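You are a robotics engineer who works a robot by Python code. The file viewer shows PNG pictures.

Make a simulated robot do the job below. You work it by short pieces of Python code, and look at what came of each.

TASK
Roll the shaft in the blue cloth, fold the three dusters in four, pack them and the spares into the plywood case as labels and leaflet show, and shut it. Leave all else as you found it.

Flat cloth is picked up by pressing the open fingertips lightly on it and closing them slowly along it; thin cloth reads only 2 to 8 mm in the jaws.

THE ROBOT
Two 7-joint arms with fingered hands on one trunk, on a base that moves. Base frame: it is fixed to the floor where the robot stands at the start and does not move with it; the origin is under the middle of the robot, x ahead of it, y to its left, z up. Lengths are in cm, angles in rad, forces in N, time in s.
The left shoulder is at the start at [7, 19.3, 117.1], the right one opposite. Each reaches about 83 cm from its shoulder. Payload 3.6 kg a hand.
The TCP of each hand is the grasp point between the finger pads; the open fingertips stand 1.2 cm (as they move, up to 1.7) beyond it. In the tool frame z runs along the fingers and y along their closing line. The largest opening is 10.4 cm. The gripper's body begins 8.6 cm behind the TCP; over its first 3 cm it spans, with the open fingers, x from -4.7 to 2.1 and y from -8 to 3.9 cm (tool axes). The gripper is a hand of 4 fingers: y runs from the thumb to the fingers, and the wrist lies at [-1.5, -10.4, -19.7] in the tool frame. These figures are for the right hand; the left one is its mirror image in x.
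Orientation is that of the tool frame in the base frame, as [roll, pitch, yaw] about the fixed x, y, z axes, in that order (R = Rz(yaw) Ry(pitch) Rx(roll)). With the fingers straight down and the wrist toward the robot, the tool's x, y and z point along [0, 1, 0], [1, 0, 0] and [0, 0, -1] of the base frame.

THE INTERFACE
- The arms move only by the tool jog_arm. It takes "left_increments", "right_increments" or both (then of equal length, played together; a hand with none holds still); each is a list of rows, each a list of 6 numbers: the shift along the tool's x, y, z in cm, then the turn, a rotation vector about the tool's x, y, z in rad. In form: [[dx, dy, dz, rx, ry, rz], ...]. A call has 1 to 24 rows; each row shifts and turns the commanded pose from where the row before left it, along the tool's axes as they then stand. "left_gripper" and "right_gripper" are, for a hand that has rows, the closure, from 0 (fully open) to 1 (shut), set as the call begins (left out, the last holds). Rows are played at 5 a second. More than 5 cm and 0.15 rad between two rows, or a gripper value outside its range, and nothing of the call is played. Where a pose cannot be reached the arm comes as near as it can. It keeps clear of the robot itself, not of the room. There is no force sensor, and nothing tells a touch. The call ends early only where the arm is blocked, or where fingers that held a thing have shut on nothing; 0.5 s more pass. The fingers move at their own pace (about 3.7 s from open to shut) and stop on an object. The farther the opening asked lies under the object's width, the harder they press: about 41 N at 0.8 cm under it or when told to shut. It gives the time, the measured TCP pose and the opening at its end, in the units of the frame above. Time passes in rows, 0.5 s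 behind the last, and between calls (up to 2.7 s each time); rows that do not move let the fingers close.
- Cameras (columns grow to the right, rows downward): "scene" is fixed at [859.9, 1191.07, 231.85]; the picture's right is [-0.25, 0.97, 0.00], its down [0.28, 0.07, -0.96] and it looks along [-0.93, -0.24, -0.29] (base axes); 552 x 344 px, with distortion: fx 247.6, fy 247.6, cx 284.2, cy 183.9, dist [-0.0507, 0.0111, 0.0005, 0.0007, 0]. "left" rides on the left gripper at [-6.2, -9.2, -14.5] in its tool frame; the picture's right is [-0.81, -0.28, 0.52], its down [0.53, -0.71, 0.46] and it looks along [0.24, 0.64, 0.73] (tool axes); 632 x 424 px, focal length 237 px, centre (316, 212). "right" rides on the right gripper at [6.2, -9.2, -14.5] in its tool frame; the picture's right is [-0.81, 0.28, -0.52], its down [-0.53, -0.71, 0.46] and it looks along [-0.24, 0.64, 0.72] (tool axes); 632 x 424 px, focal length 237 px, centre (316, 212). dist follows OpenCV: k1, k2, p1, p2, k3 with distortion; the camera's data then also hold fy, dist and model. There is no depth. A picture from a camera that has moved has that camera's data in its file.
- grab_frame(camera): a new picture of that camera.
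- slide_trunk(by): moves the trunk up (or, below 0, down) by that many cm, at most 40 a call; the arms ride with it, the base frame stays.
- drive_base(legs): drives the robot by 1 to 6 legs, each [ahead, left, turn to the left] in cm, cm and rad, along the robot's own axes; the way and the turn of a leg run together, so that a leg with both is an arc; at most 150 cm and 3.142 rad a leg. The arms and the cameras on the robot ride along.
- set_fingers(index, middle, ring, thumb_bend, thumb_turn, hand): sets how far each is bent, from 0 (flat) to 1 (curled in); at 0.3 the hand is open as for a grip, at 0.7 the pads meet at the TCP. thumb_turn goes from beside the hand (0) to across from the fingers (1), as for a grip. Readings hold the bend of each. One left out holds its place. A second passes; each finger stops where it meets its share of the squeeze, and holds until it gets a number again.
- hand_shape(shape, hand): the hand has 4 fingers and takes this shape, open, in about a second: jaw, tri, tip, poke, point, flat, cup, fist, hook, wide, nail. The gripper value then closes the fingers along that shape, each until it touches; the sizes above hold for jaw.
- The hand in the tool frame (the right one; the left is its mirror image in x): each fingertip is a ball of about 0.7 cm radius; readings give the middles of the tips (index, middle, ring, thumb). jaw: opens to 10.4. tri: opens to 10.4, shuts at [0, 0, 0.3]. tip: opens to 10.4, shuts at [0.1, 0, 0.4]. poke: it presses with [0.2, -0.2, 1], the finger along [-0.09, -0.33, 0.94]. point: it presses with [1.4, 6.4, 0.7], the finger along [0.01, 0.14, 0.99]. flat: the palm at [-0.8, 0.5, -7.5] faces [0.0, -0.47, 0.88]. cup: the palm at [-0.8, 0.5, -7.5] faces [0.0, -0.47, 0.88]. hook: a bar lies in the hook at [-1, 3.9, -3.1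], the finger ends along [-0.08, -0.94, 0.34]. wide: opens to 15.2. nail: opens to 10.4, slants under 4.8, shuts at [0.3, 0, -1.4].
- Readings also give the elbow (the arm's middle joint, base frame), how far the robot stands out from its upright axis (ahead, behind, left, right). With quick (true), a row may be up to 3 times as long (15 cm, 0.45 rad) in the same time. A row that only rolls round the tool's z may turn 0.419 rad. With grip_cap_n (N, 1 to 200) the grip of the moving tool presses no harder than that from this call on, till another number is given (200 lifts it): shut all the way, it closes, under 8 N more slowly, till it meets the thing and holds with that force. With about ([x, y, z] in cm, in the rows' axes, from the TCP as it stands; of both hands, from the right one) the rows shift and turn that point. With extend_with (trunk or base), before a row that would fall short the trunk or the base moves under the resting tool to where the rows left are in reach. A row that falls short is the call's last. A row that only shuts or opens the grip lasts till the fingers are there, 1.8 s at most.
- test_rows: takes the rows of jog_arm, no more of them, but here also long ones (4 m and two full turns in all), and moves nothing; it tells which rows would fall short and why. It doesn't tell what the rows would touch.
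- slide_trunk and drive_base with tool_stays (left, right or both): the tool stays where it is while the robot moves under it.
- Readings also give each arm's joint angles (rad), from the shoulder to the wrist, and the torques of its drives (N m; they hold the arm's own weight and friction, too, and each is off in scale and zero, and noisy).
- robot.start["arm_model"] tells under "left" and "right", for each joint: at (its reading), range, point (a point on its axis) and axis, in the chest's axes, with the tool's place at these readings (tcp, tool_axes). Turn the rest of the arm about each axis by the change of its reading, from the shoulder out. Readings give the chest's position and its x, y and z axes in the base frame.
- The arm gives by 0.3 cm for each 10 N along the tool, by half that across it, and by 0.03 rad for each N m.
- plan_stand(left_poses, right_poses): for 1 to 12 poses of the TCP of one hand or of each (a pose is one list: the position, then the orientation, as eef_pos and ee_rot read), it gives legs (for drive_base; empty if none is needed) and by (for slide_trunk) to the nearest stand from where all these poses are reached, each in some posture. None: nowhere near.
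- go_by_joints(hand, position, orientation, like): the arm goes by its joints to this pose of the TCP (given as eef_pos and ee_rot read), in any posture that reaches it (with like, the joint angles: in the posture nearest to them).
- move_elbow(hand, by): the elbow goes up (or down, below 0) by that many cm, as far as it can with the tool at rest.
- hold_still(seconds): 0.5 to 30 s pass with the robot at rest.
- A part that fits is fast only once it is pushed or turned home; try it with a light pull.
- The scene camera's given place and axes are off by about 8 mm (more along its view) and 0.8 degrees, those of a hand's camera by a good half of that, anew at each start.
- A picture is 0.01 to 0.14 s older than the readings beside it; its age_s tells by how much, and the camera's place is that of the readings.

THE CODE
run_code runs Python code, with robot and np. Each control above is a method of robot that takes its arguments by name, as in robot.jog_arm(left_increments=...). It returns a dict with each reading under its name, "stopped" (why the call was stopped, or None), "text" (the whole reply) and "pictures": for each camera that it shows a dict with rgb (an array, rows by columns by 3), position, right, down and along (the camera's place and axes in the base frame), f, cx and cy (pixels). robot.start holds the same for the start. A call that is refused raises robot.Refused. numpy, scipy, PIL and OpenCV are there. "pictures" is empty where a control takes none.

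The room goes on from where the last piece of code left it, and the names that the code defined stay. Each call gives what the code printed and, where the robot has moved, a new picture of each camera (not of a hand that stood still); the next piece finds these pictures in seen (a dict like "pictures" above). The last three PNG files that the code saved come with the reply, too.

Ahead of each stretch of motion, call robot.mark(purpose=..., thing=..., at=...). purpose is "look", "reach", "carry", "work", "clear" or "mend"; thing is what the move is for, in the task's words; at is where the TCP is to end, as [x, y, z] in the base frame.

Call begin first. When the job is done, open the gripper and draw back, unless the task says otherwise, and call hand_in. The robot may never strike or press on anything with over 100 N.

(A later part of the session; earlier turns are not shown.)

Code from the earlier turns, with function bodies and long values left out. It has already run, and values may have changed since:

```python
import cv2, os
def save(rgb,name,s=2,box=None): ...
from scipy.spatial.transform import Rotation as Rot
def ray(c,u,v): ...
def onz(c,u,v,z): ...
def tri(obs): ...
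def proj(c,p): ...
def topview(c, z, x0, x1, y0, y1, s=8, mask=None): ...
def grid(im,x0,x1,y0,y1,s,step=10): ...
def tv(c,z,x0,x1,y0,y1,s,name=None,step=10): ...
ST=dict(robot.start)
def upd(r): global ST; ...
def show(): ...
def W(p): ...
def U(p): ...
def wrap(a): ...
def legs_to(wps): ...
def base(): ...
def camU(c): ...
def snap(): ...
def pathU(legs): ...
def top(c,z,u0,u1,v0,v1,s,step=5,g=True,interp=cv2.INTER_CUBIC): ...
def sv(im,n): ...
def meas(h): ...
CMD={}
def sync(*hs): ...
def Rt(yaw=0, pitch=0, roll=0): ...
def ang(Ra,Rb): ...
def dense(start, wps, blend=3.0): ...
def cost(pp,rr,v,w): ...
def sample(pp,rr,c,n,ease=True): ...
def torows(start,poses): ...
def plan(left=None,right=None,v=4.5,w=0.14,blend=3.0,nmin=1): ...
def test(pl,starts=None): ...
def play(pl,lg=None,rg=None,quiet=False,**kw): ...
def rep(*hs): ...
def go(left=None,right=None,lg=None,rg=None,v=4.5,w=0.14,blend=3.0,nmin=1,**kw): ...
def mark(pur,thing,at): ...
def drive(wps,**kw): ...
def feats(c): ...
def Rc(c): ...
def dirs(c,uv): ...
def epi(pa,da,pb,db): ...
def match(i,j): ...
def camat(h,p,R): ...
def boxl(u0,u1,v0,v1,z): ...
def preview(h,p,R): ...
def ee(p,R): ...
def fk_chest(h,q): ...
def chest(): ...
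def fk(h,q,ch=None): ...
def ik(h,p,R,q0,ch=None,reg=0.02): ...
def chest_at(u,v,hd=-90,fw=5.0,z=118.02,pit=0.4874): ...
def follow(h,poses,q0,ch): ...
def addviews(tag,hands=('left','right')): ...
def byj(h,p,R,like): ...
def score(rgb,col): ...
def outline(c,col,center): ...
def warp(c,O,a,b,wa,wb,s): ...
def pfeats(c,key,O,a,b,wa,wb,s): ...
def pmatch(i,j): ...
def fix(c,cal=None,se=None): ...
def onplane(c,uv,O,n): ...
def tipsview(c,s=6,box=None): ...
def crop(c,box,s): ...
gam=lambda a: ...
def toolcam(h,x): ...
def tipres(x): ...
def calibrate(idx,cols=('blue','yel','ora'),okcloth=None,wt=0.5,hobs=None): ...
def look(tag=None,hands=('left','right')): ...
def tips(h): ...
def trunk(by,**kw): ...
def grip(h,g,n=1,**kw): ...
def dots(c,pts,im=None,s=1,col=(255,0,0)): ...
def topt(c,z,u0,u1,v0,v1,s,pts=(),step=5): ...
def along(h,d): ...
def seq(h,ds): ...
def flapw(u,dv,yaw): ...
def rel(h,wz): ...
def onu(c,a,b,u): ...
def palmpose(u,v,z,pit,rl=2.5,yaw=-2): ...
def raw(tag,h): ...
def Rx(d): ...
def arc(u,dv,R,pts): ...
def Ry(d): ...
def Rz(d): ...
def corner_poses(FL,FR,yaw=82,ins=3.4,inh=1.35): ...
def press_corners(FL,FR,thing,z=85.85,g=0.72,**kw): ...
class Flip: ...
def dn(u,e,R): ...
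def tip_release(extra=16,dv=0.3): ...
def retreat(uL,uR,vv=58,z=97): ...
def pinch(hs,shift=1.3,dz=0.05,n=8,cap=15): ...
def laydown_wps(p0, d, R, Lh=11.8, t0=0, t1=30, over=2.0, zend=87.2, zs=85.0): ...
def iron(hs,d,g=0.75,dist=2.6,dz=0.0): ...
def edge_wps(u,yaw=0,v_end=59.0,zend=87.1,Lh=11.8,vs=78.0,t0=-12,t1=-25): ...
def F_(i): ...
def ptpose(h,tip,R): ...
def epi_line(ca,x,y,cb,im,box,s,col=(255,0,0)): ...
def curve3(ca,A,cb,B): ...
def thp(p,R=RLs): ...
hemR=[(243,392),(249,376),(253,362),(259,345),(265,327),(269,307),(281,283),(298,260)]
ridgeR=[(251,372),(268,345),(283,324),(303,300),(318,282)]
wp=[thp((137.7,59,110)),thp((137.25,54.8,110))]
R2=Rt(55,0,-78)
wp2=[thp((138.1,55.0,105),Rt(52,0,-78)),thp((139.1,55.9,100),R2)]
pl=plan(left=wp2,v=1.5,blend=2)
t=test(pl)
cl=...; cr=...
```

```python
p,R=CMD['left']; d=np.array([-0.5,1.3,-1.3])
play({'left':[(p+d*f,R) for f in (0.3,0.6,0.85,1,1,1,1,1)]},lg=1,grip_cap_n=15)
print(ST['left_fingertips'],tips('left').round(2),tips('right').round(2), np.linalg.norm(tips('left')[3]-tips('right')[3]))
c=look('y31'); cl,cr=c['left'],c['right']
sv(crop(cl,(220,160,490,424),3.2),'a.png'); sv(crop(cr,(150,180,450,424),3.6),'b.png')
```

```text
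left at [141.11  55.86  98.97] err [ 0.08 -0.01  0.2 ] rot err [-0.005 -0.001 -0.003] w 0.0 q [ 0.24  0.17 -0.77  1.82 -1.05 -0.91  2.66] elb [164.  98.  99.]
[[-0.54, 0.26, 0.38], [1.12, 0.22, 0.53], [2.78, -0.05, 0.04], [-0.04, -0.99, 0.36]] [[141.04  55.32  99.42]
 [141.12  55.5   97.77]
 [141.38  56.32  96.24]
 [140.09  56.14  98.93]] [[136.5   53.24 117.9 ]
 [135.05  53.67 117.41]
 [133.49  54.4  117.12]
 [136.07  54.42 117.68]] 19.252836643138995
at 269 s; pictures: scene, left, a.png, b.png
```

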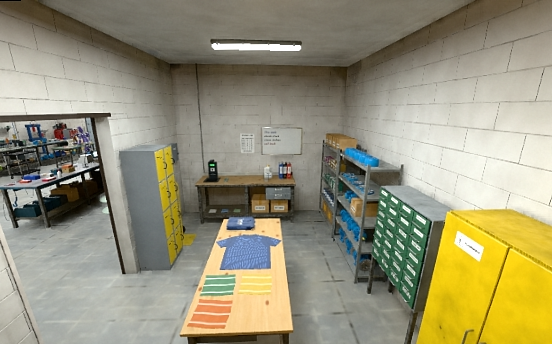

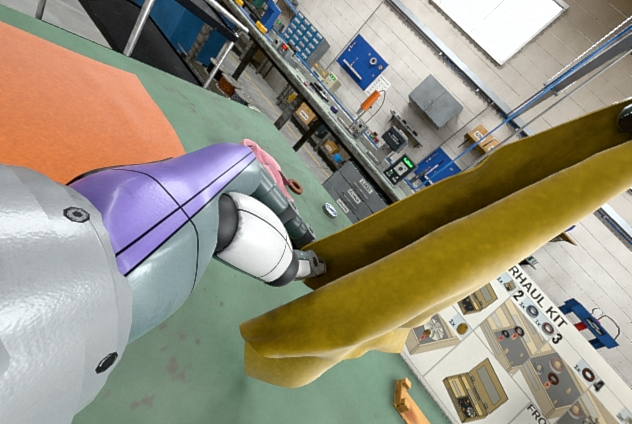

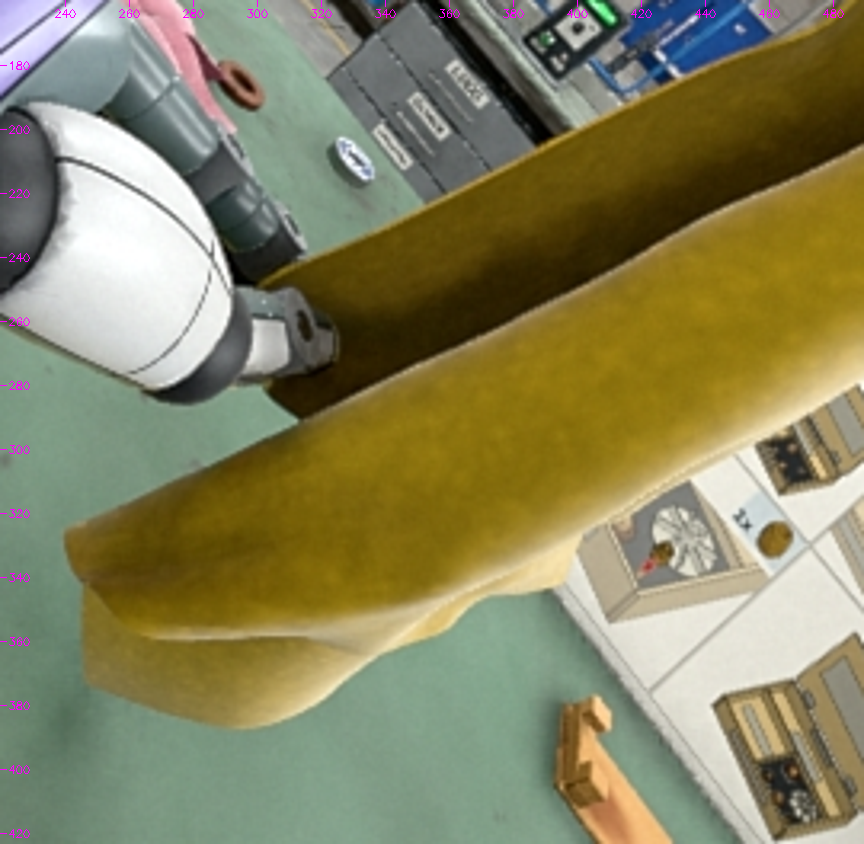

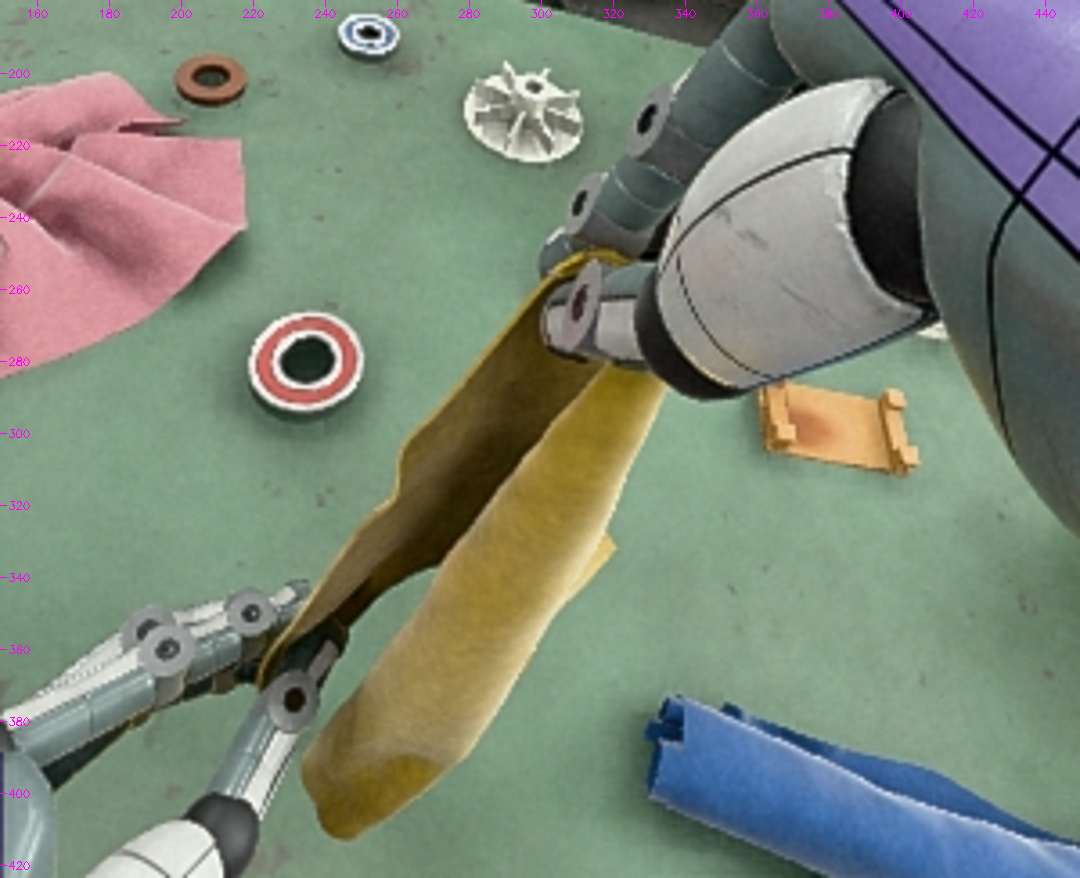

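```python
RL5,RR5=Rt(-8,0),Rt(8,0)
pl=plan(left=[((149,53,104),Rt(25,0,-45)),((151.5,45,112),RL5)],right=[((134,51,115.5),Rt(-3,4,10)),((132.6,45,112),RR5)],v=2.5,w=0.12,blend=6)
t=test(pl); print(len(pl['left']),t[:200])
print(max(np.linalg.norm(a[0]-b[0]) for a,b in zip(pl['left'],pl['right'])))
for h in ('left','right'):
    q=np.array(ST[h+'_joint angles'])
    for p,R in pl[h]: q,e=ik(h,p,R,q)
    print(h,q.round(2),round(e,2))
if t.startswith('every'):
    mark('mend','yellow duster',(151.5,45,112))
    play(pl); print(ST['left_fingertips'],ST['right_fingertips'])
    c=look('y32')
```

```text
16 every row is in reach
left fingertips at the last pose, as now bent (base frame): [[128.5, 91.6, 111.8], [129.8, 91.9, 111.7], [131.4, 92.5, 112.2], [128.6, 92.9, 111.8]]
right fingertips at the last 
19.59253791685003
left [ 1.45  0.51 -1.08  1.51  0.86 -1.4   0.71] 0.0
right [ 1.54  0.53 -1.2   1.5   0.92 -1.35  0.77] 0.0
left at [151.34  45.07 112.33] err [-0.16  0.07  0.33] rot err [-0.006 -0.001 -0.005] w 0.0 q [ 1.46  0.51 -1.07  1.52  0.85 -1.41  0.71] elb [174.  75. 124.]
right at [132.8   44.95 112.08] err [ 0.2  -0.05  0.08] rot err [ 0.005 -0.011 -0.   ] w 0.0 q [ 1.53  0.52 -1.19  1.49  0.92 -1.35  0.77] elb [109.  74. 125.]
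[[-0.23, 0.36, 0.33], [1.03, 0.1, 0.5], [2.78, -0.05, 0.04], [-0.04, -0.99, 0.36]] [[0.67, 0.46, 0.51], [-1.0, 0.31, 0.44], [-2.67, -0.12, 0.14], [0.11, -0.62, 0.25]]
at 274 s; pictures: scene, right, left
```

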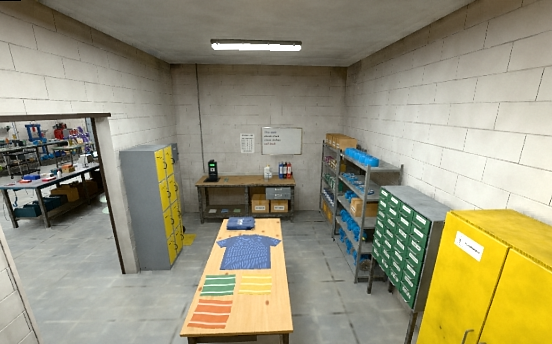

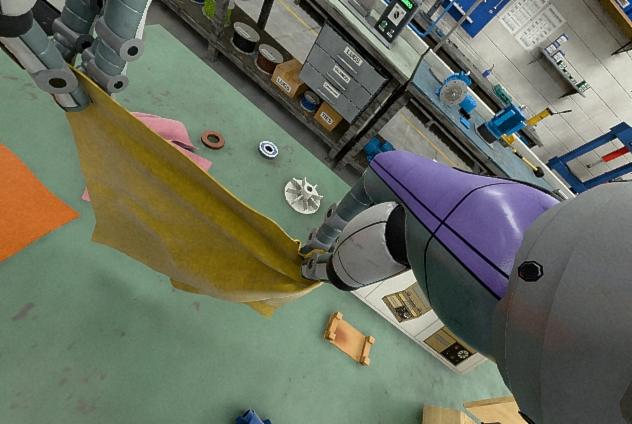

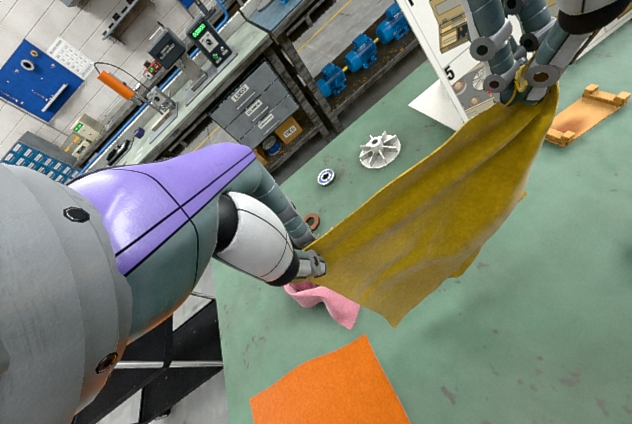

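```python
c=look('y33'); cl,cr=c['left'],c['right']
sv(crop(cl,(280,60,580,350),3.4),'a.png'); sv(crop(cr,(50,60,350,350),3.4),'b.png')
print(tri([(cl,393,327),(cr,92,240)]),tri([(cl,526,195),(cr,272,318)]),tri([(cl,460,276),(cr,175,288)]))
```

```text
(array([153.51,  47.19,  88.05]), [0.06, 0.06]) (array([127.37,  42.87,  88.4 ]), [0.13, 0.13]) (array([141.57,  46.6 ,  88.08]), [0.0, 0.0])
at 275 s; pictures: a.png, b.png
```

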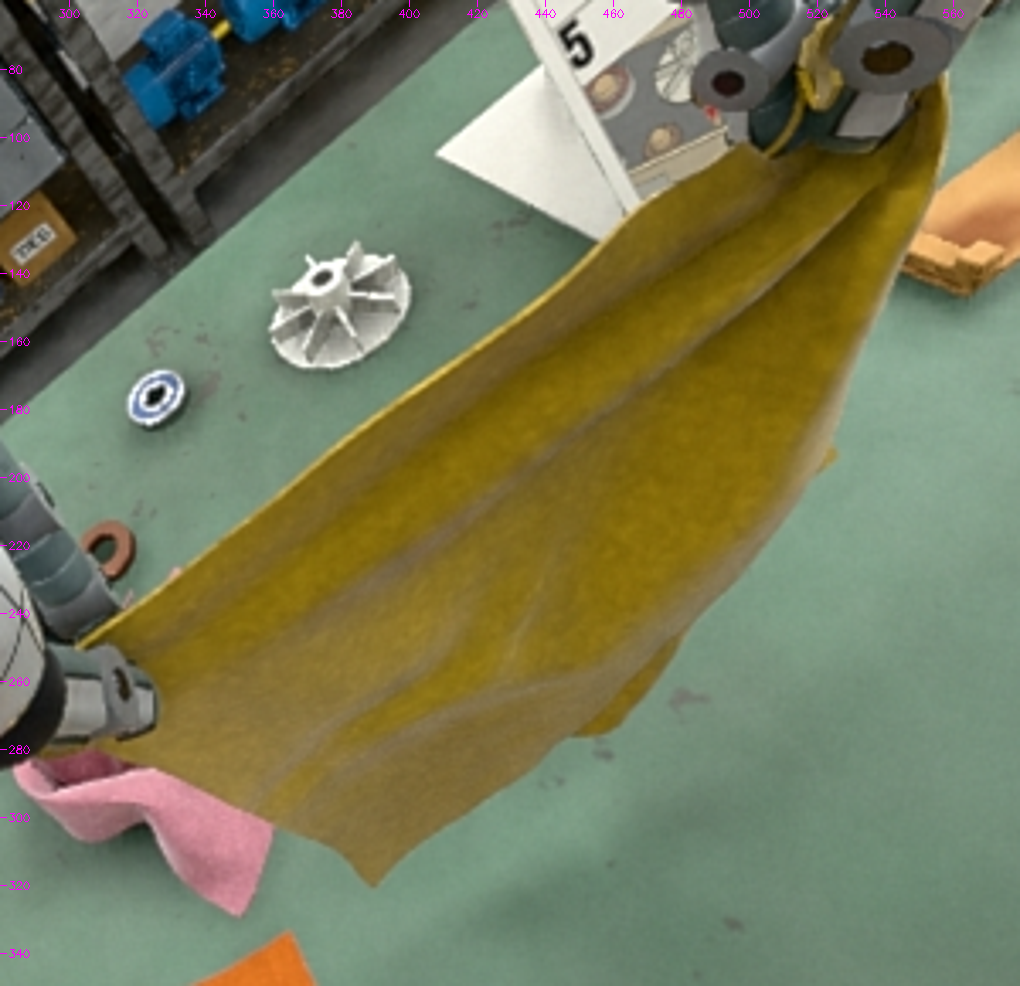

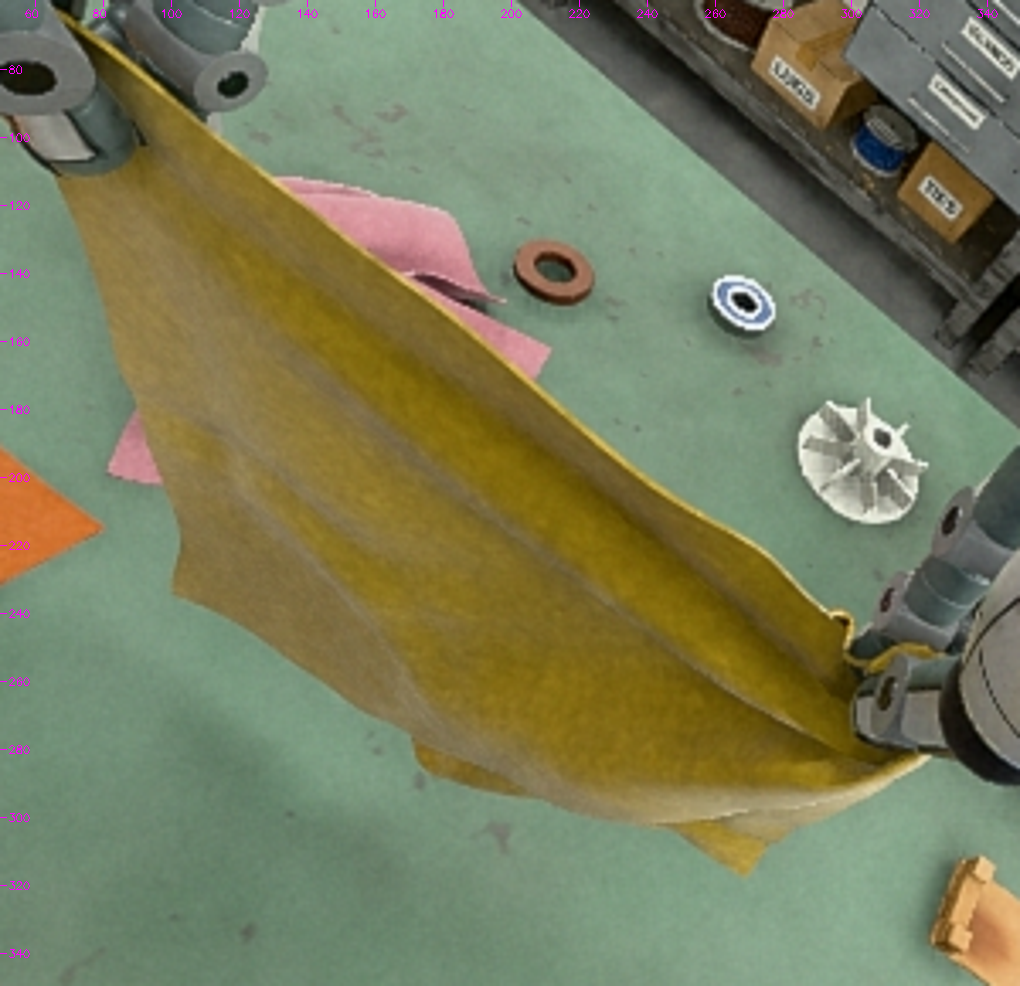

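```python
wl=laydown_wps((152.6,45.0),(0,1),RL5,Lh=23.7,t0=0,t1=25,over=2.2,zend=87.3)
wr=laydown_wps((134.0,45.0),(0,1),RR5,Lh=23.7,t0=0,t1=25,over=2.2,zend=87.3)
wl[0]=((152.6,45.3,110.8),wl[0][1]); wr[0]=((134.0,45.3,110.8),wr[0][1])
print([np.round(w[0],1) for w in wl], wl[-1][1].round(2))
pl=plan(left=wl,right=wr,v=2.2,blend=3); t=test(pl); print(len(pl['left']),t[:300])
if t.startswith('every'):
    mark('mend','yellow duster',wl[-1][0])
    play(pl); print(ST['left_fingertips'],ST['right_fingertips'])
    c=look('y34')
    sv(np.hstack([top(c['left'],85.2,122,162,38,78,16),top(c['right'],85.2,122,162,38,78,16)]),'c.png')
```

```text
[array([152.6,  45.3, 110.8]), array([152.6,  47.5, 108.3]), array([152.6,  69. ,  88.1]), array([152.6,  70. ,  87.3])] [[ 0.99 -0.14  0.  ]
 [-0.13 -0.9  -0.42]
 [ 0.06  0.42 -0.91]]
18 every row is in reach
left fingertips at the last pose, as now bent (base frame): [[121.5, 115.4, 87.2], [122.8, 115.8, 87.1], [124.3, 116.4, 87.6], [121.5, 116.6, 86.7]]
right fingertips at the last pose, as now bent (base frame): [[104.8, 109.4, 87.2], [103.2, 108.9, 87.3], [101.5, 108.6, 87.5], [
left at [152.61  69.86  87.41] err [ 0.01 -0.14  0.11] rot err [-0.003 -0.003 -0.002] w 0.0 q [ 0.53  0.85 -1.44  2.16 -0.65 -1.23  1.54] elb [182.  94. 109.]
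right at [134.2   69.98  87.5 ] err [ 0.2  -0.02  0.2 ] rot err [-0.002 -0.007  0.001] w 0.0 q [ 0.7   0.75 -1.64  2.14 -0.61 -1.36  1.61] elb [103.  90. 109.]
[[-0.23, 0.36, 0.33], [1.03, 0.1, 0.5], [2.78, -0.05, 0.04], [-0.04, -0.99, 0.36]] [[0.62, 0.49, 0.46], [-1.0, 0.31, 0.44], [-2.67, -0.12, 0.14], [0.11, -0.62, 0.25]]
at 279 s; pictures: scene, right, left, c.png
```

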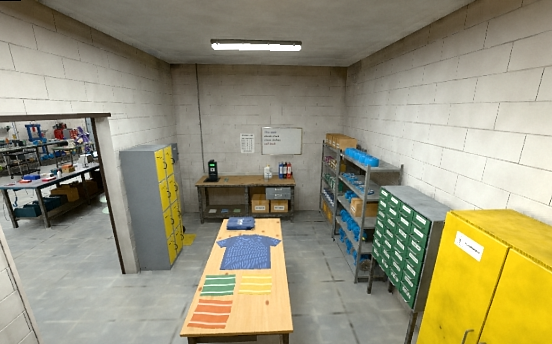

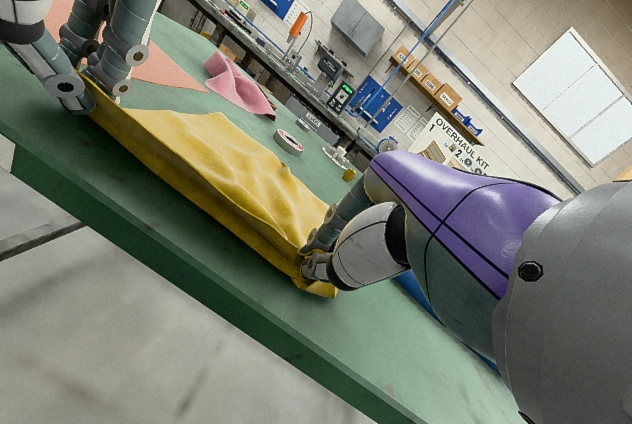

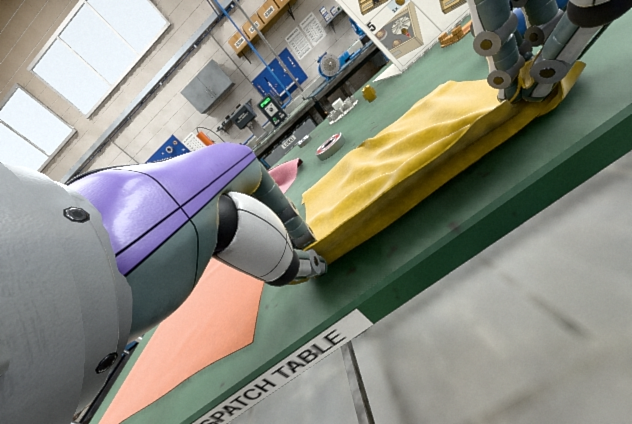

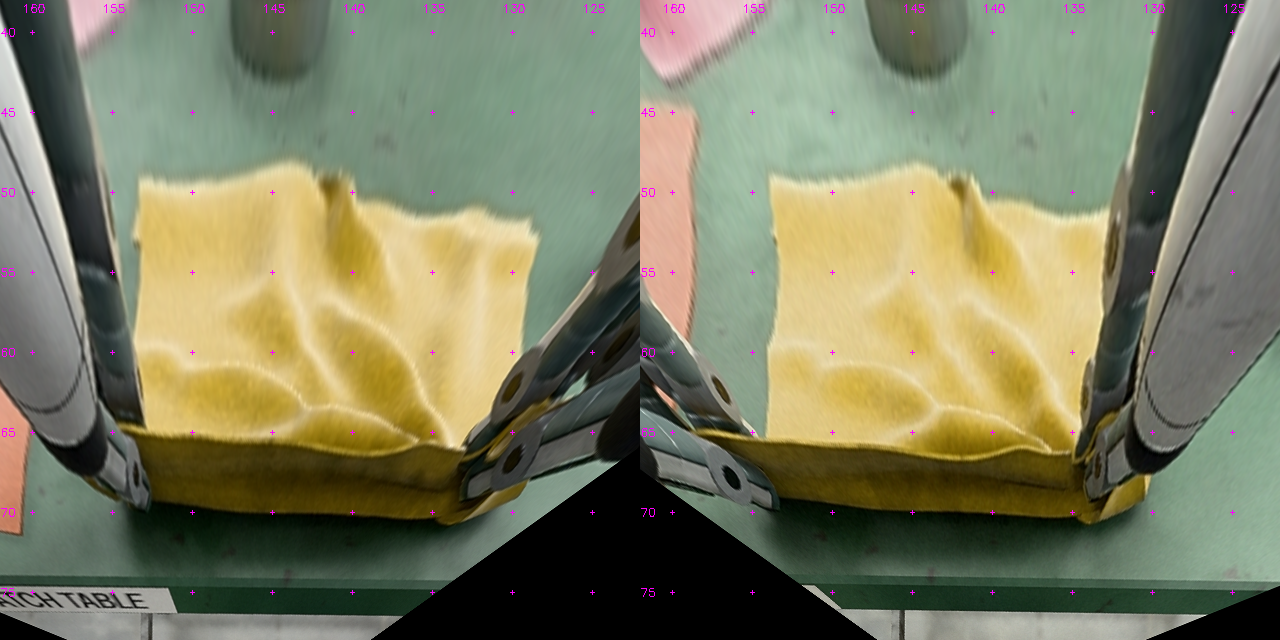

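```python
def sheet_wps(u,s,yaw=8):
    Y=lambda y,p:Rt(-s*y,p)
    return [((u,69,98),Y(20,0)),((u,71,111),Y(35,-15)),((u,77.5,110),Y(35,-22)),((u,77.5,103.5),Y(30,-22)),((u,70,102),Y(20,-20)),((u,51.5,88.6),Y(yaw,-24)),((u,48.5,87.4),Y(yaw,-25))]
wl=sheet_wps(152.3,1); wr=sheet_wps(133.9,-1)
pl=plan(left=wl,right=wr,v=3,blend=3); print(len(pl['left']),test(pl)[:400])
for h in ('left','right'):
    q=np.array(ST[h+'_joint angles']); Q=[]
    for p,R in pl[h]: q,e=ik(h,p,R,q); Q.append(np.r_[q,e])
    Q=np.array(Q); print(h,Q.min(0).round(2),Q.max(0).round(2))
```

```text
24 every row is in reach
left fingertips at the last pose, as now bent (base frame): [[128.1, 95.3, 87.1], [129.4, 95.8, 87.1], [131.0, 96.0, 87.6], [128.1, 96.5, 87.7]]
right fingertips at the last pose, as now bent (base frame): [[111.5, 89.5, 86.8], [110.0, 88.9, 87.0], [108.4, 88.3, 87.4], [110.6, 90.1, 87.5]]
left [ 0.58  0.26 -1.43  0.82 -0.51 -1.69  0.43  0.  ] [ 1.4   0.96 -1.1   2.5   1.34 -1.18  1.47  0.  ]
right [ 0.75  0.19 -1.62  0.78 -0.48 -1.65  0.48  0.  ] [ 1.51  0.87 -1.23  2.46  1.34 -1.15  1.54  0.  ]
at 279 s; pictures: scene
```

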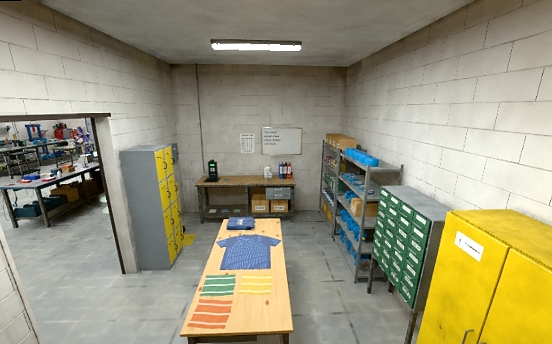

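```python
def sheet_wps(u,s,yaw=8):
    Y=lambda y,p:Rt(-s*y,p)
    return [((u,69,98),Y(20,0)),((u-.1*s,72,110.5),Y(35,-18)),((u-.1*s,78.5,110),Y(38,-28)),((u-.1*s,78.5,103.5),Y(32,-25)),((u,70,102),Y(20,-22)),((u,51.5,88.6),Y(yaw,-24)),((u,48.5,87.4),Y(yaw,-25))]
wl=sheet_wps(152.3,1); wr=sheet_wps(133.9,-1)
t=test(plan(left=wl,right=wr,v=3,blend=3)); print(t[:100])
if t.startswith('every'):
    mark('mend','yellow duster',wl[3][0])
    go(left=wl[:4],right=wr[:4],v=2.2,blend=3); print(ST['left_fingertips'],ST['right_fingertips'])
    c=look('y35')
```

```text
every row is in reach
left fingertips at the last pose, as now bent (base frame): [[128.1, 95.3, 87.
left at [152.21  78.52 103.69] err [0.01 0.02 0.19] rot err [-0.005  0.002 -0.004] w 0.0 q [ 1.25  0.84 -1.23  2.48  1.15 -1.68  0.97] elb [182.  82. 120.]
right at [134.06  78.41 103.77] err [ 0.06 -0.09  0.27] rot err [ 0.006 -0.008  0.004] w 0.0 q [ 1.4   0.75 -1.39  2.44  1.18 -1.62  1.07] elb [103.  79. 122.]
[[-0.25, 0.45, 0.31], [1.03, 0.1, 0.5], [2.78, -0.05, 0.04], [-0.04, -0.99, 0.36]] [[0.57, 0.5, 0.53], [-1.0, 0.31, 0.44], [-2.67, -0.12, 0.14], [0.04, -0.55, 0.35]]
at 284 s; pictures: scene, right, left
```

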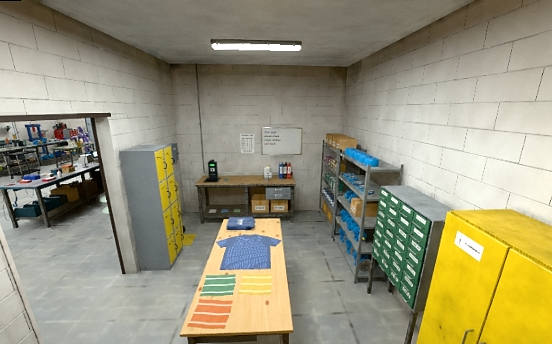

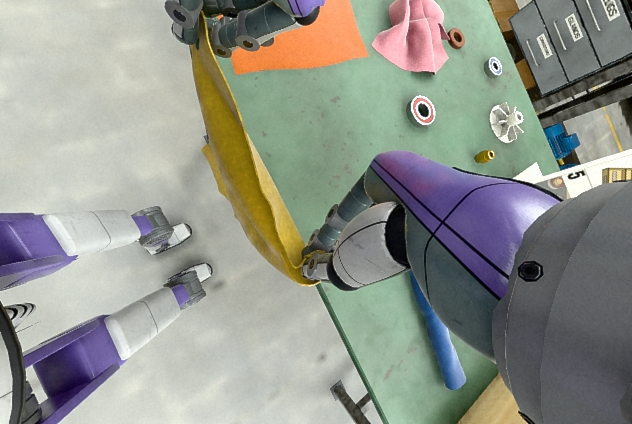

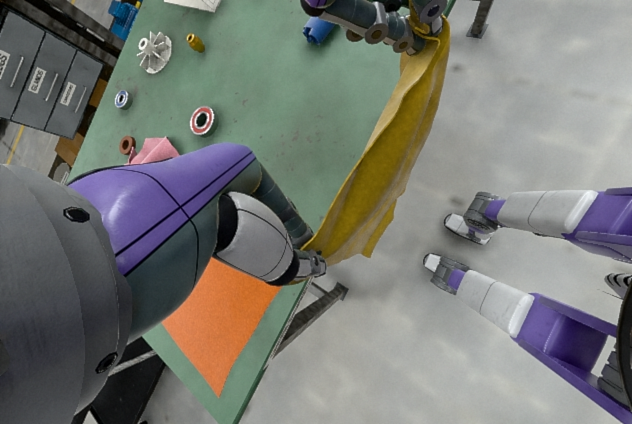

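```python
c=look('y36'); cl,cr=c['left'],c['right']
def edgeline(c_,im,box,s):
    for u_ in np.arange(120,170,1.0):
        q=proj(c_,np.array([u_,74.2,85]))[0]; cv2.circle(im,(int((q[0]-box[0]+.5)*s),int((q[1]-box[1]+.5)*s)),1,(255,0,0),-1)
    return im
b1=(290,0,490,290); b2=(160,20,360,310)
sv(np.hstack([edgeline(cl,crop(cl,b1,3.2),b1,3.2),edgeline(cr,crop(cr,b2,3.2),b2,3.2)]),'a.png')
```

```text
at 285 s; pictures: a.png
```

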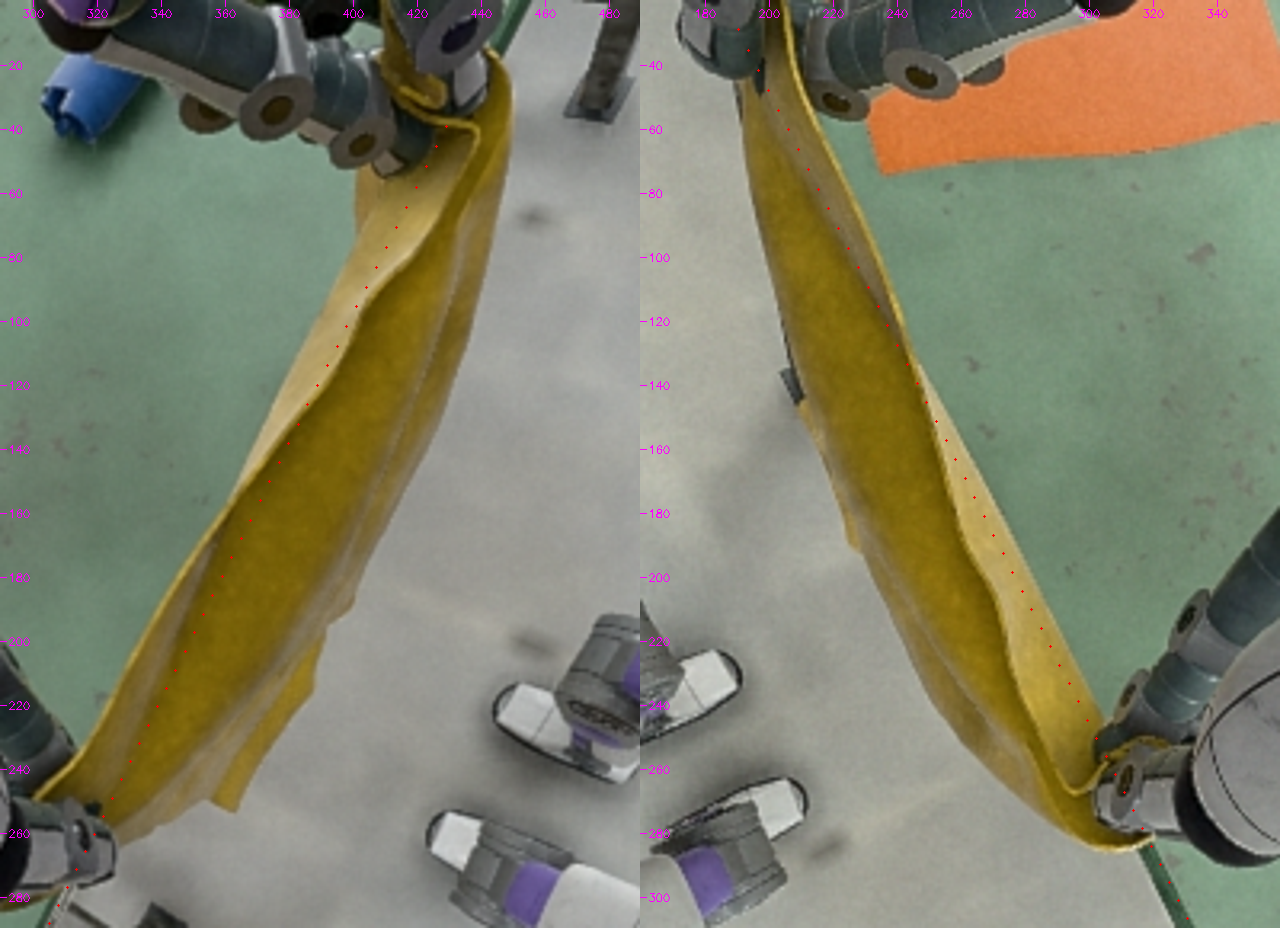

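```python
pl=plan(left=[((152.2,79.5,95.5),Rt(-28,-25))],right=[((134.0,79.5,95.5),Rt(28,-25))],v=2.2); t=test(pl); print(t[:100])
if t.startswith('every'):
    mark('mend','yellow duster',(152.2,79.5,95.5)); play(pl)
    c=look('y37'); cl,cr=c['left'],c['right']
    b1=(260,0,490,290); b2=(160,20,390,310)
    sv(np.hstack([edgeline(cl,crop(cl,b1,3),b1,3),edgeline(cr,crop(cr,b2,3),b2,3)]),'a.png')
```

```text
every row is in reach
left fingertips at the last pose, as now bent (base frame): [[117.9, 124.5, 95
left at [152.22  79.43  95.7 ] err [ 0.02 -0.07  0.2 ] rot err [-0.006  0.001 -0.004] w 0.0 q [ 1.08  0.86 -1.39  2.43  0.86 -1.55  1.  ] elb [183.  84. 117.]
right at [134.05  79.37  95.71] err [ 0.05 -0.13  0.21] rot err [-0.    -0.003  0.004] w 0.0 q [ 1.23  0.75 -1.55  2.39  0.88 -1.52  1.13] elb [103.  81. 118.]
at 287 s; pictures: scene, right, left, a.png
```

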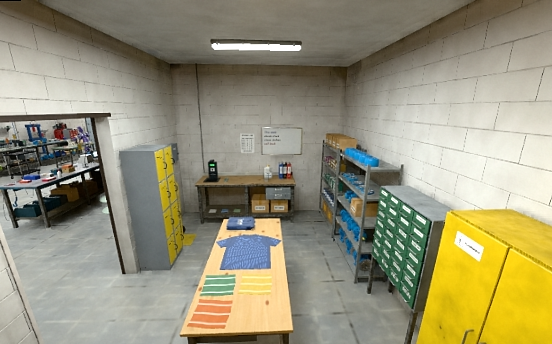

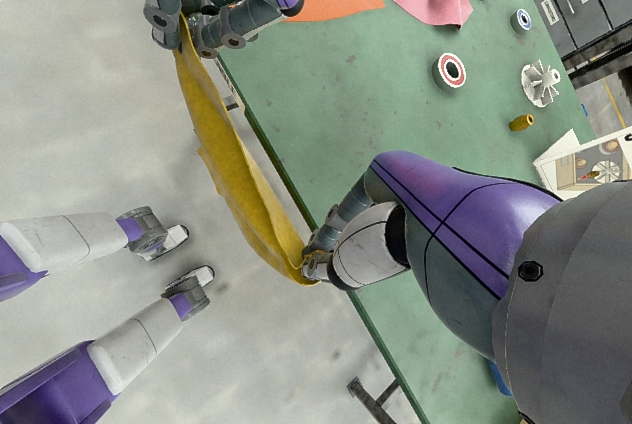

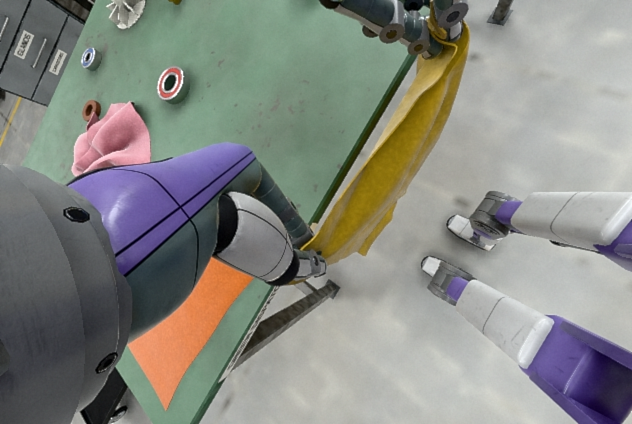

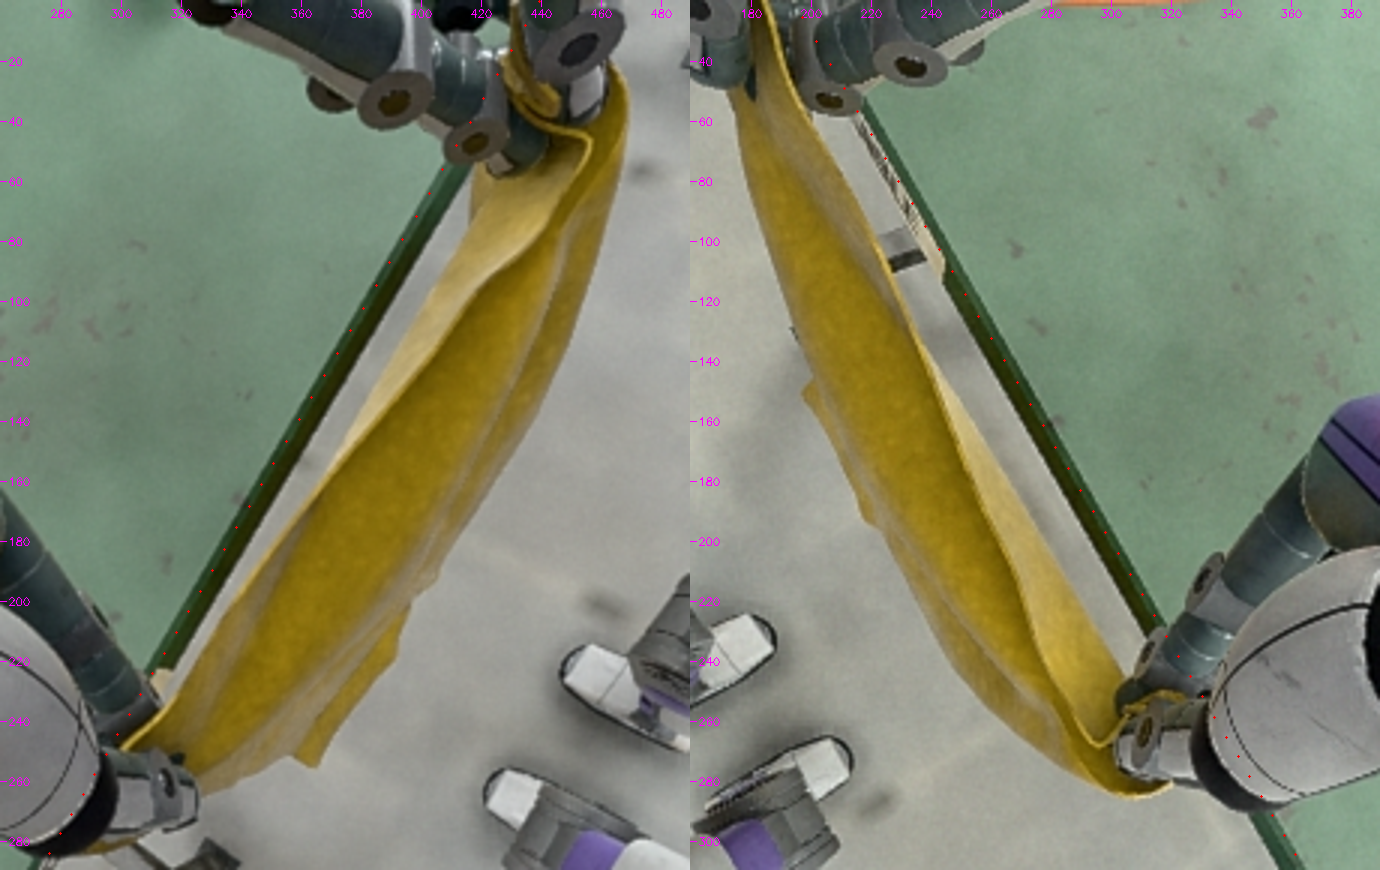

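```python
def inwps(u,s,p1=-35,ve=50):
    Y=lambda y,p:Rt(-s*y,p)
    return [((u,69,93.5),Y(16,-25)),((u,ve+3,88.6),Y(6,p1+2)),((u,ve,87.6),Y(6,p1))]
wl,wr=inwps(152.4,1),inwps(133.8,-1)
t=test(plan(left=wl+[((152.4,47,87.6),None)],right=wr+[((133.8,47,87.6),None)],v=3)); print(t[:600])
```

```text
left hand would fall short: row 12, 13 (row 12: the arm is stretched; short by 0.5 cm and 0.0 rad; the last pose is in reach with the trunk moved by -10.0 cm; with extend_with the robot looks for a place from which the rows are in reach)
right hand would fall short: row 12, 13 (row 12: the arm is stretched; short by 1.1 cm and 0.0 rad; the last pose is in reach with the trunk moved by -10.0 cm; with extend_with the robot looks for a place from which the rows are in reach)
left fingertips at the last pose, as now bent (base frame): [[128.7, 93.8, 87.3], [129.9, 94.4, 87.4], [131.6, 94.6, 87.9],
at 287 s; pictures: scene
```

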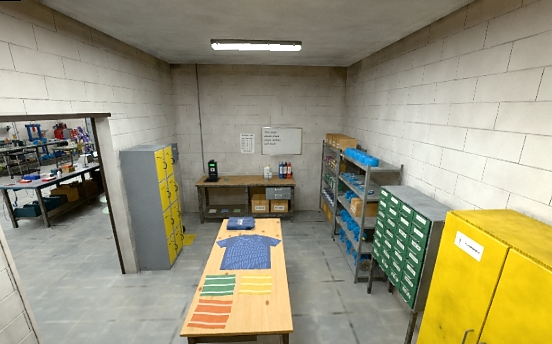

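```python
mark('mend','yellow duster',(152.4,50,87.6))
go(left=[((152.4,61,95),Rt(-12,-27))],right=[((133.8,61,95),Rt(12,-27))],v=2.8)
trunk(-5)
wl,wr=inwps(152.4,1)[1:],inwps(133.8,-1)[1:]
t=test(plan(left=wl+[((152.4,47,87.6),None)],right=wr+[((133.8,47,87.6),None)],v=3)); print(t[:100])
if t.startswith('every'):
    go(left=wl,right=wr,v=2.2); print(ST['left_fingertips'],ST['right_fingertips'])
    c=look('y38')
    sv(np.hstack([top(c['left'],85.2,122,162,38,78,16),top(c['right'],85.2,122,162,38,78,16)]),'c.png')
```

```text
left at [152.3   60.96  95.34] err [-0.1  -0.04  0.34] rot err [-0.002  0.    -0.003] w 0.0 q [ 1.24  0.63 -1.28  1.71  1.04 -1.48  0.81] elb [177.  78. 118.]
right at [133.93  60.98  95.2 ] err [ 0.13 -0.02  0.2 ] rot err [ 0.008 -0.01   0.005] w 0.0 q [ 1.34  0.57 -1.43  1.67  1.1  -1.41  0.88] elb [108.  77. 120.]
trunk [-47.4, 6.2] [141.7 101.  125.4]
every row is in reach
left fingertips at the last pose, as now bent (base frame): [[128.7, 94.0, 86.
left at [152.31  50.09  87.44] err [-0.09  0.09 -0.16] rot err [0.004 0.006 0.   ] w 0.0 q [ 1.32  0.28 -0.9   1.07  0.83 -1.62  0.46] elb [167.  73. 109.]
right at [133.77  50.09  87.42] err [-0.03  0.09 -0.18] rot err [ 0.007 -0.    -0.004] w 0.0 q [ 1.36  0.22 -0.97  1.03  0.86 -1.6   0.51] elb [118.  72. 110.]
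[[-0.25, 0.45, 0.31], [1.03, 0.1, 0.5], [2.78, -0.05, 0.04], [-0.04, -0.99, 0.36]] [[0.57, 0.5, 0.53], [-0.92, 0.39, 0.42], [-2.67, -0.12, 0.14], [0.04, -0.55, 0.35]]
at 293 s; pictures: scene, right, left, c.png
```

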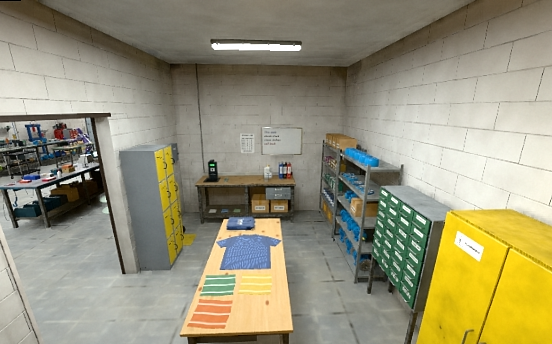

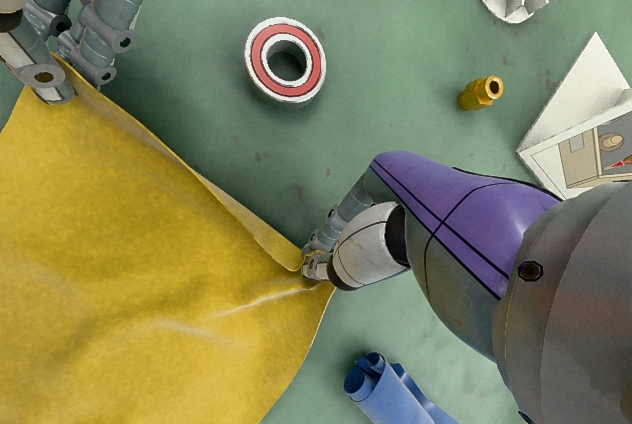

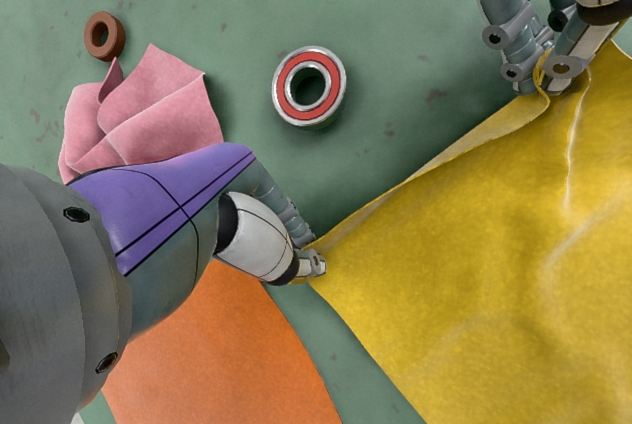

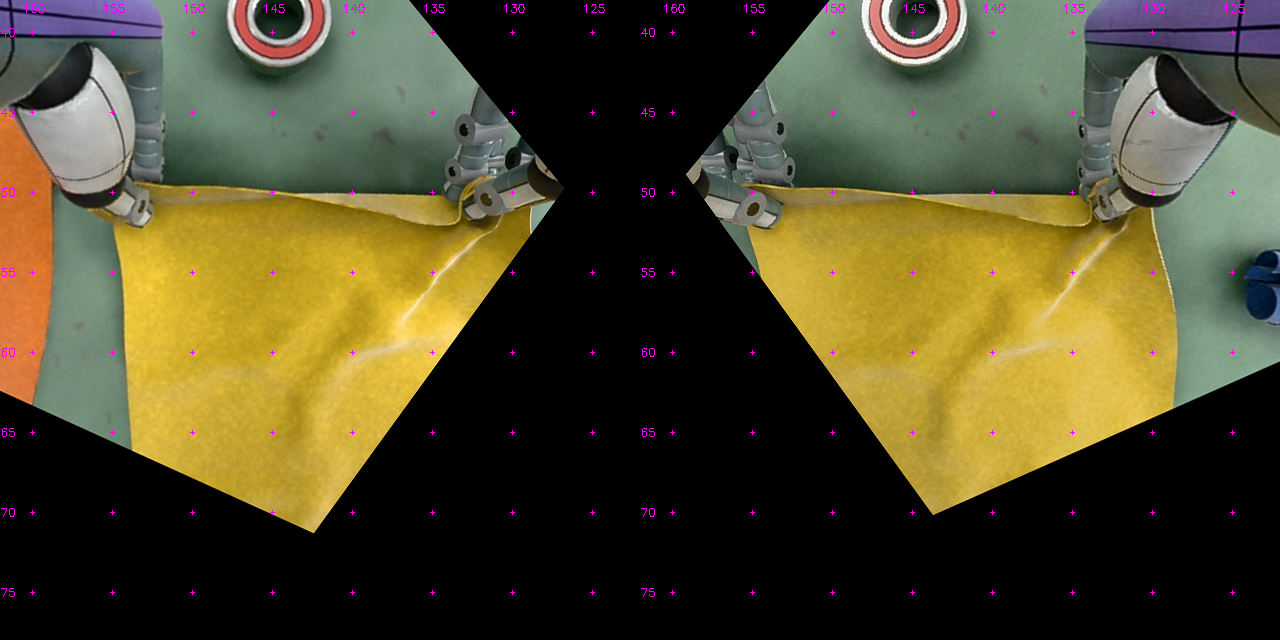

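```python
def iron2(hs,d,g=0.72,dist=4.0,zend=86.9,dp=20):
    d=np.array([d[0],d[1],0.]); ax=np.array([-d[1],d[0],0]); pl={}
    for h in hs:
        p,R=CMD[h]; pl[h]=[]
        for f in (0,0,0.08,0.22,0.42,0.64,0.85,1.0):
            q=p+d*dist*f; q[2]=p[2]+(zend-p[2])*f**1.5
            pl[h].append((q,Rot.from_rotvec(-ax*np.radians(dp*min(1,f*1.3))).as_matrix()@R))
    t=test(pl)
    if not t.startswith('every'): print(t); return None
    return play(pl,lg=g if 'left' in hs else None,rg=g if 'right' in hs else None,quiet=True)
mark('clear','yellow duster',(152.4,45,87))
if iron2(['left','right'],(0,-1),dist=5.0) is not None:
    rep(); 
    mark('reach','yellow duster',(151,60,93))
    go(left=[(CMD['left'][0]+[0,-0.5,4],None),((151.5,60,94),Rt(-15,-8))],right=[(CMD['right'][0]+[0,-0.5,4],None),((131.5,60,94),Rt(15,-8))],v=3.5)
    c=look('y39')
    sv(np.hstack([top(c['left'],85.2,122,162,38,78,16),top(c['right'],85.2,122,162,38,78,16)]),'c.png')
```

```text
left at [152.42  45.1   86.66] err [ 0.02  0.1  -0.24] rot err [0.004 0.    0.002] w 2.92 q [ 1.25  0.34 -0.92  1.23  0.63 -1.36  0.55] elb [169.  74. 108.]
right at [133.64  45.07  86.66] err [-0.16  0.07 -0.24] rot err [ 0.011  0.005 -0.003] w 2.92 q [ 1.3   0.29 -1.    1.19  0.65 -1.36  0.61] elb [116.  73. 108.]
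left at [151.6   59.95  93.78] err [ 0.1  -0.05 -0.22] rot err [ 0.002  0.001 -0.002] w 2.85 q [ 1.03  0.67 -0.87  2.13  0.65 -1.58  0.78] elb [179.  81. 106.]
right at [131.41  59.98  93.73] err [-0.09 -0.02 -0.27] rot err [ 0.001  0.008 -0.007] w 2.92 q [ 1.09  0.71 -0.95  2.13  0.67 -1.55  0.83] elb [104.  81. 107.]
at 297 s; pictures: scene, right, left, c.png
```

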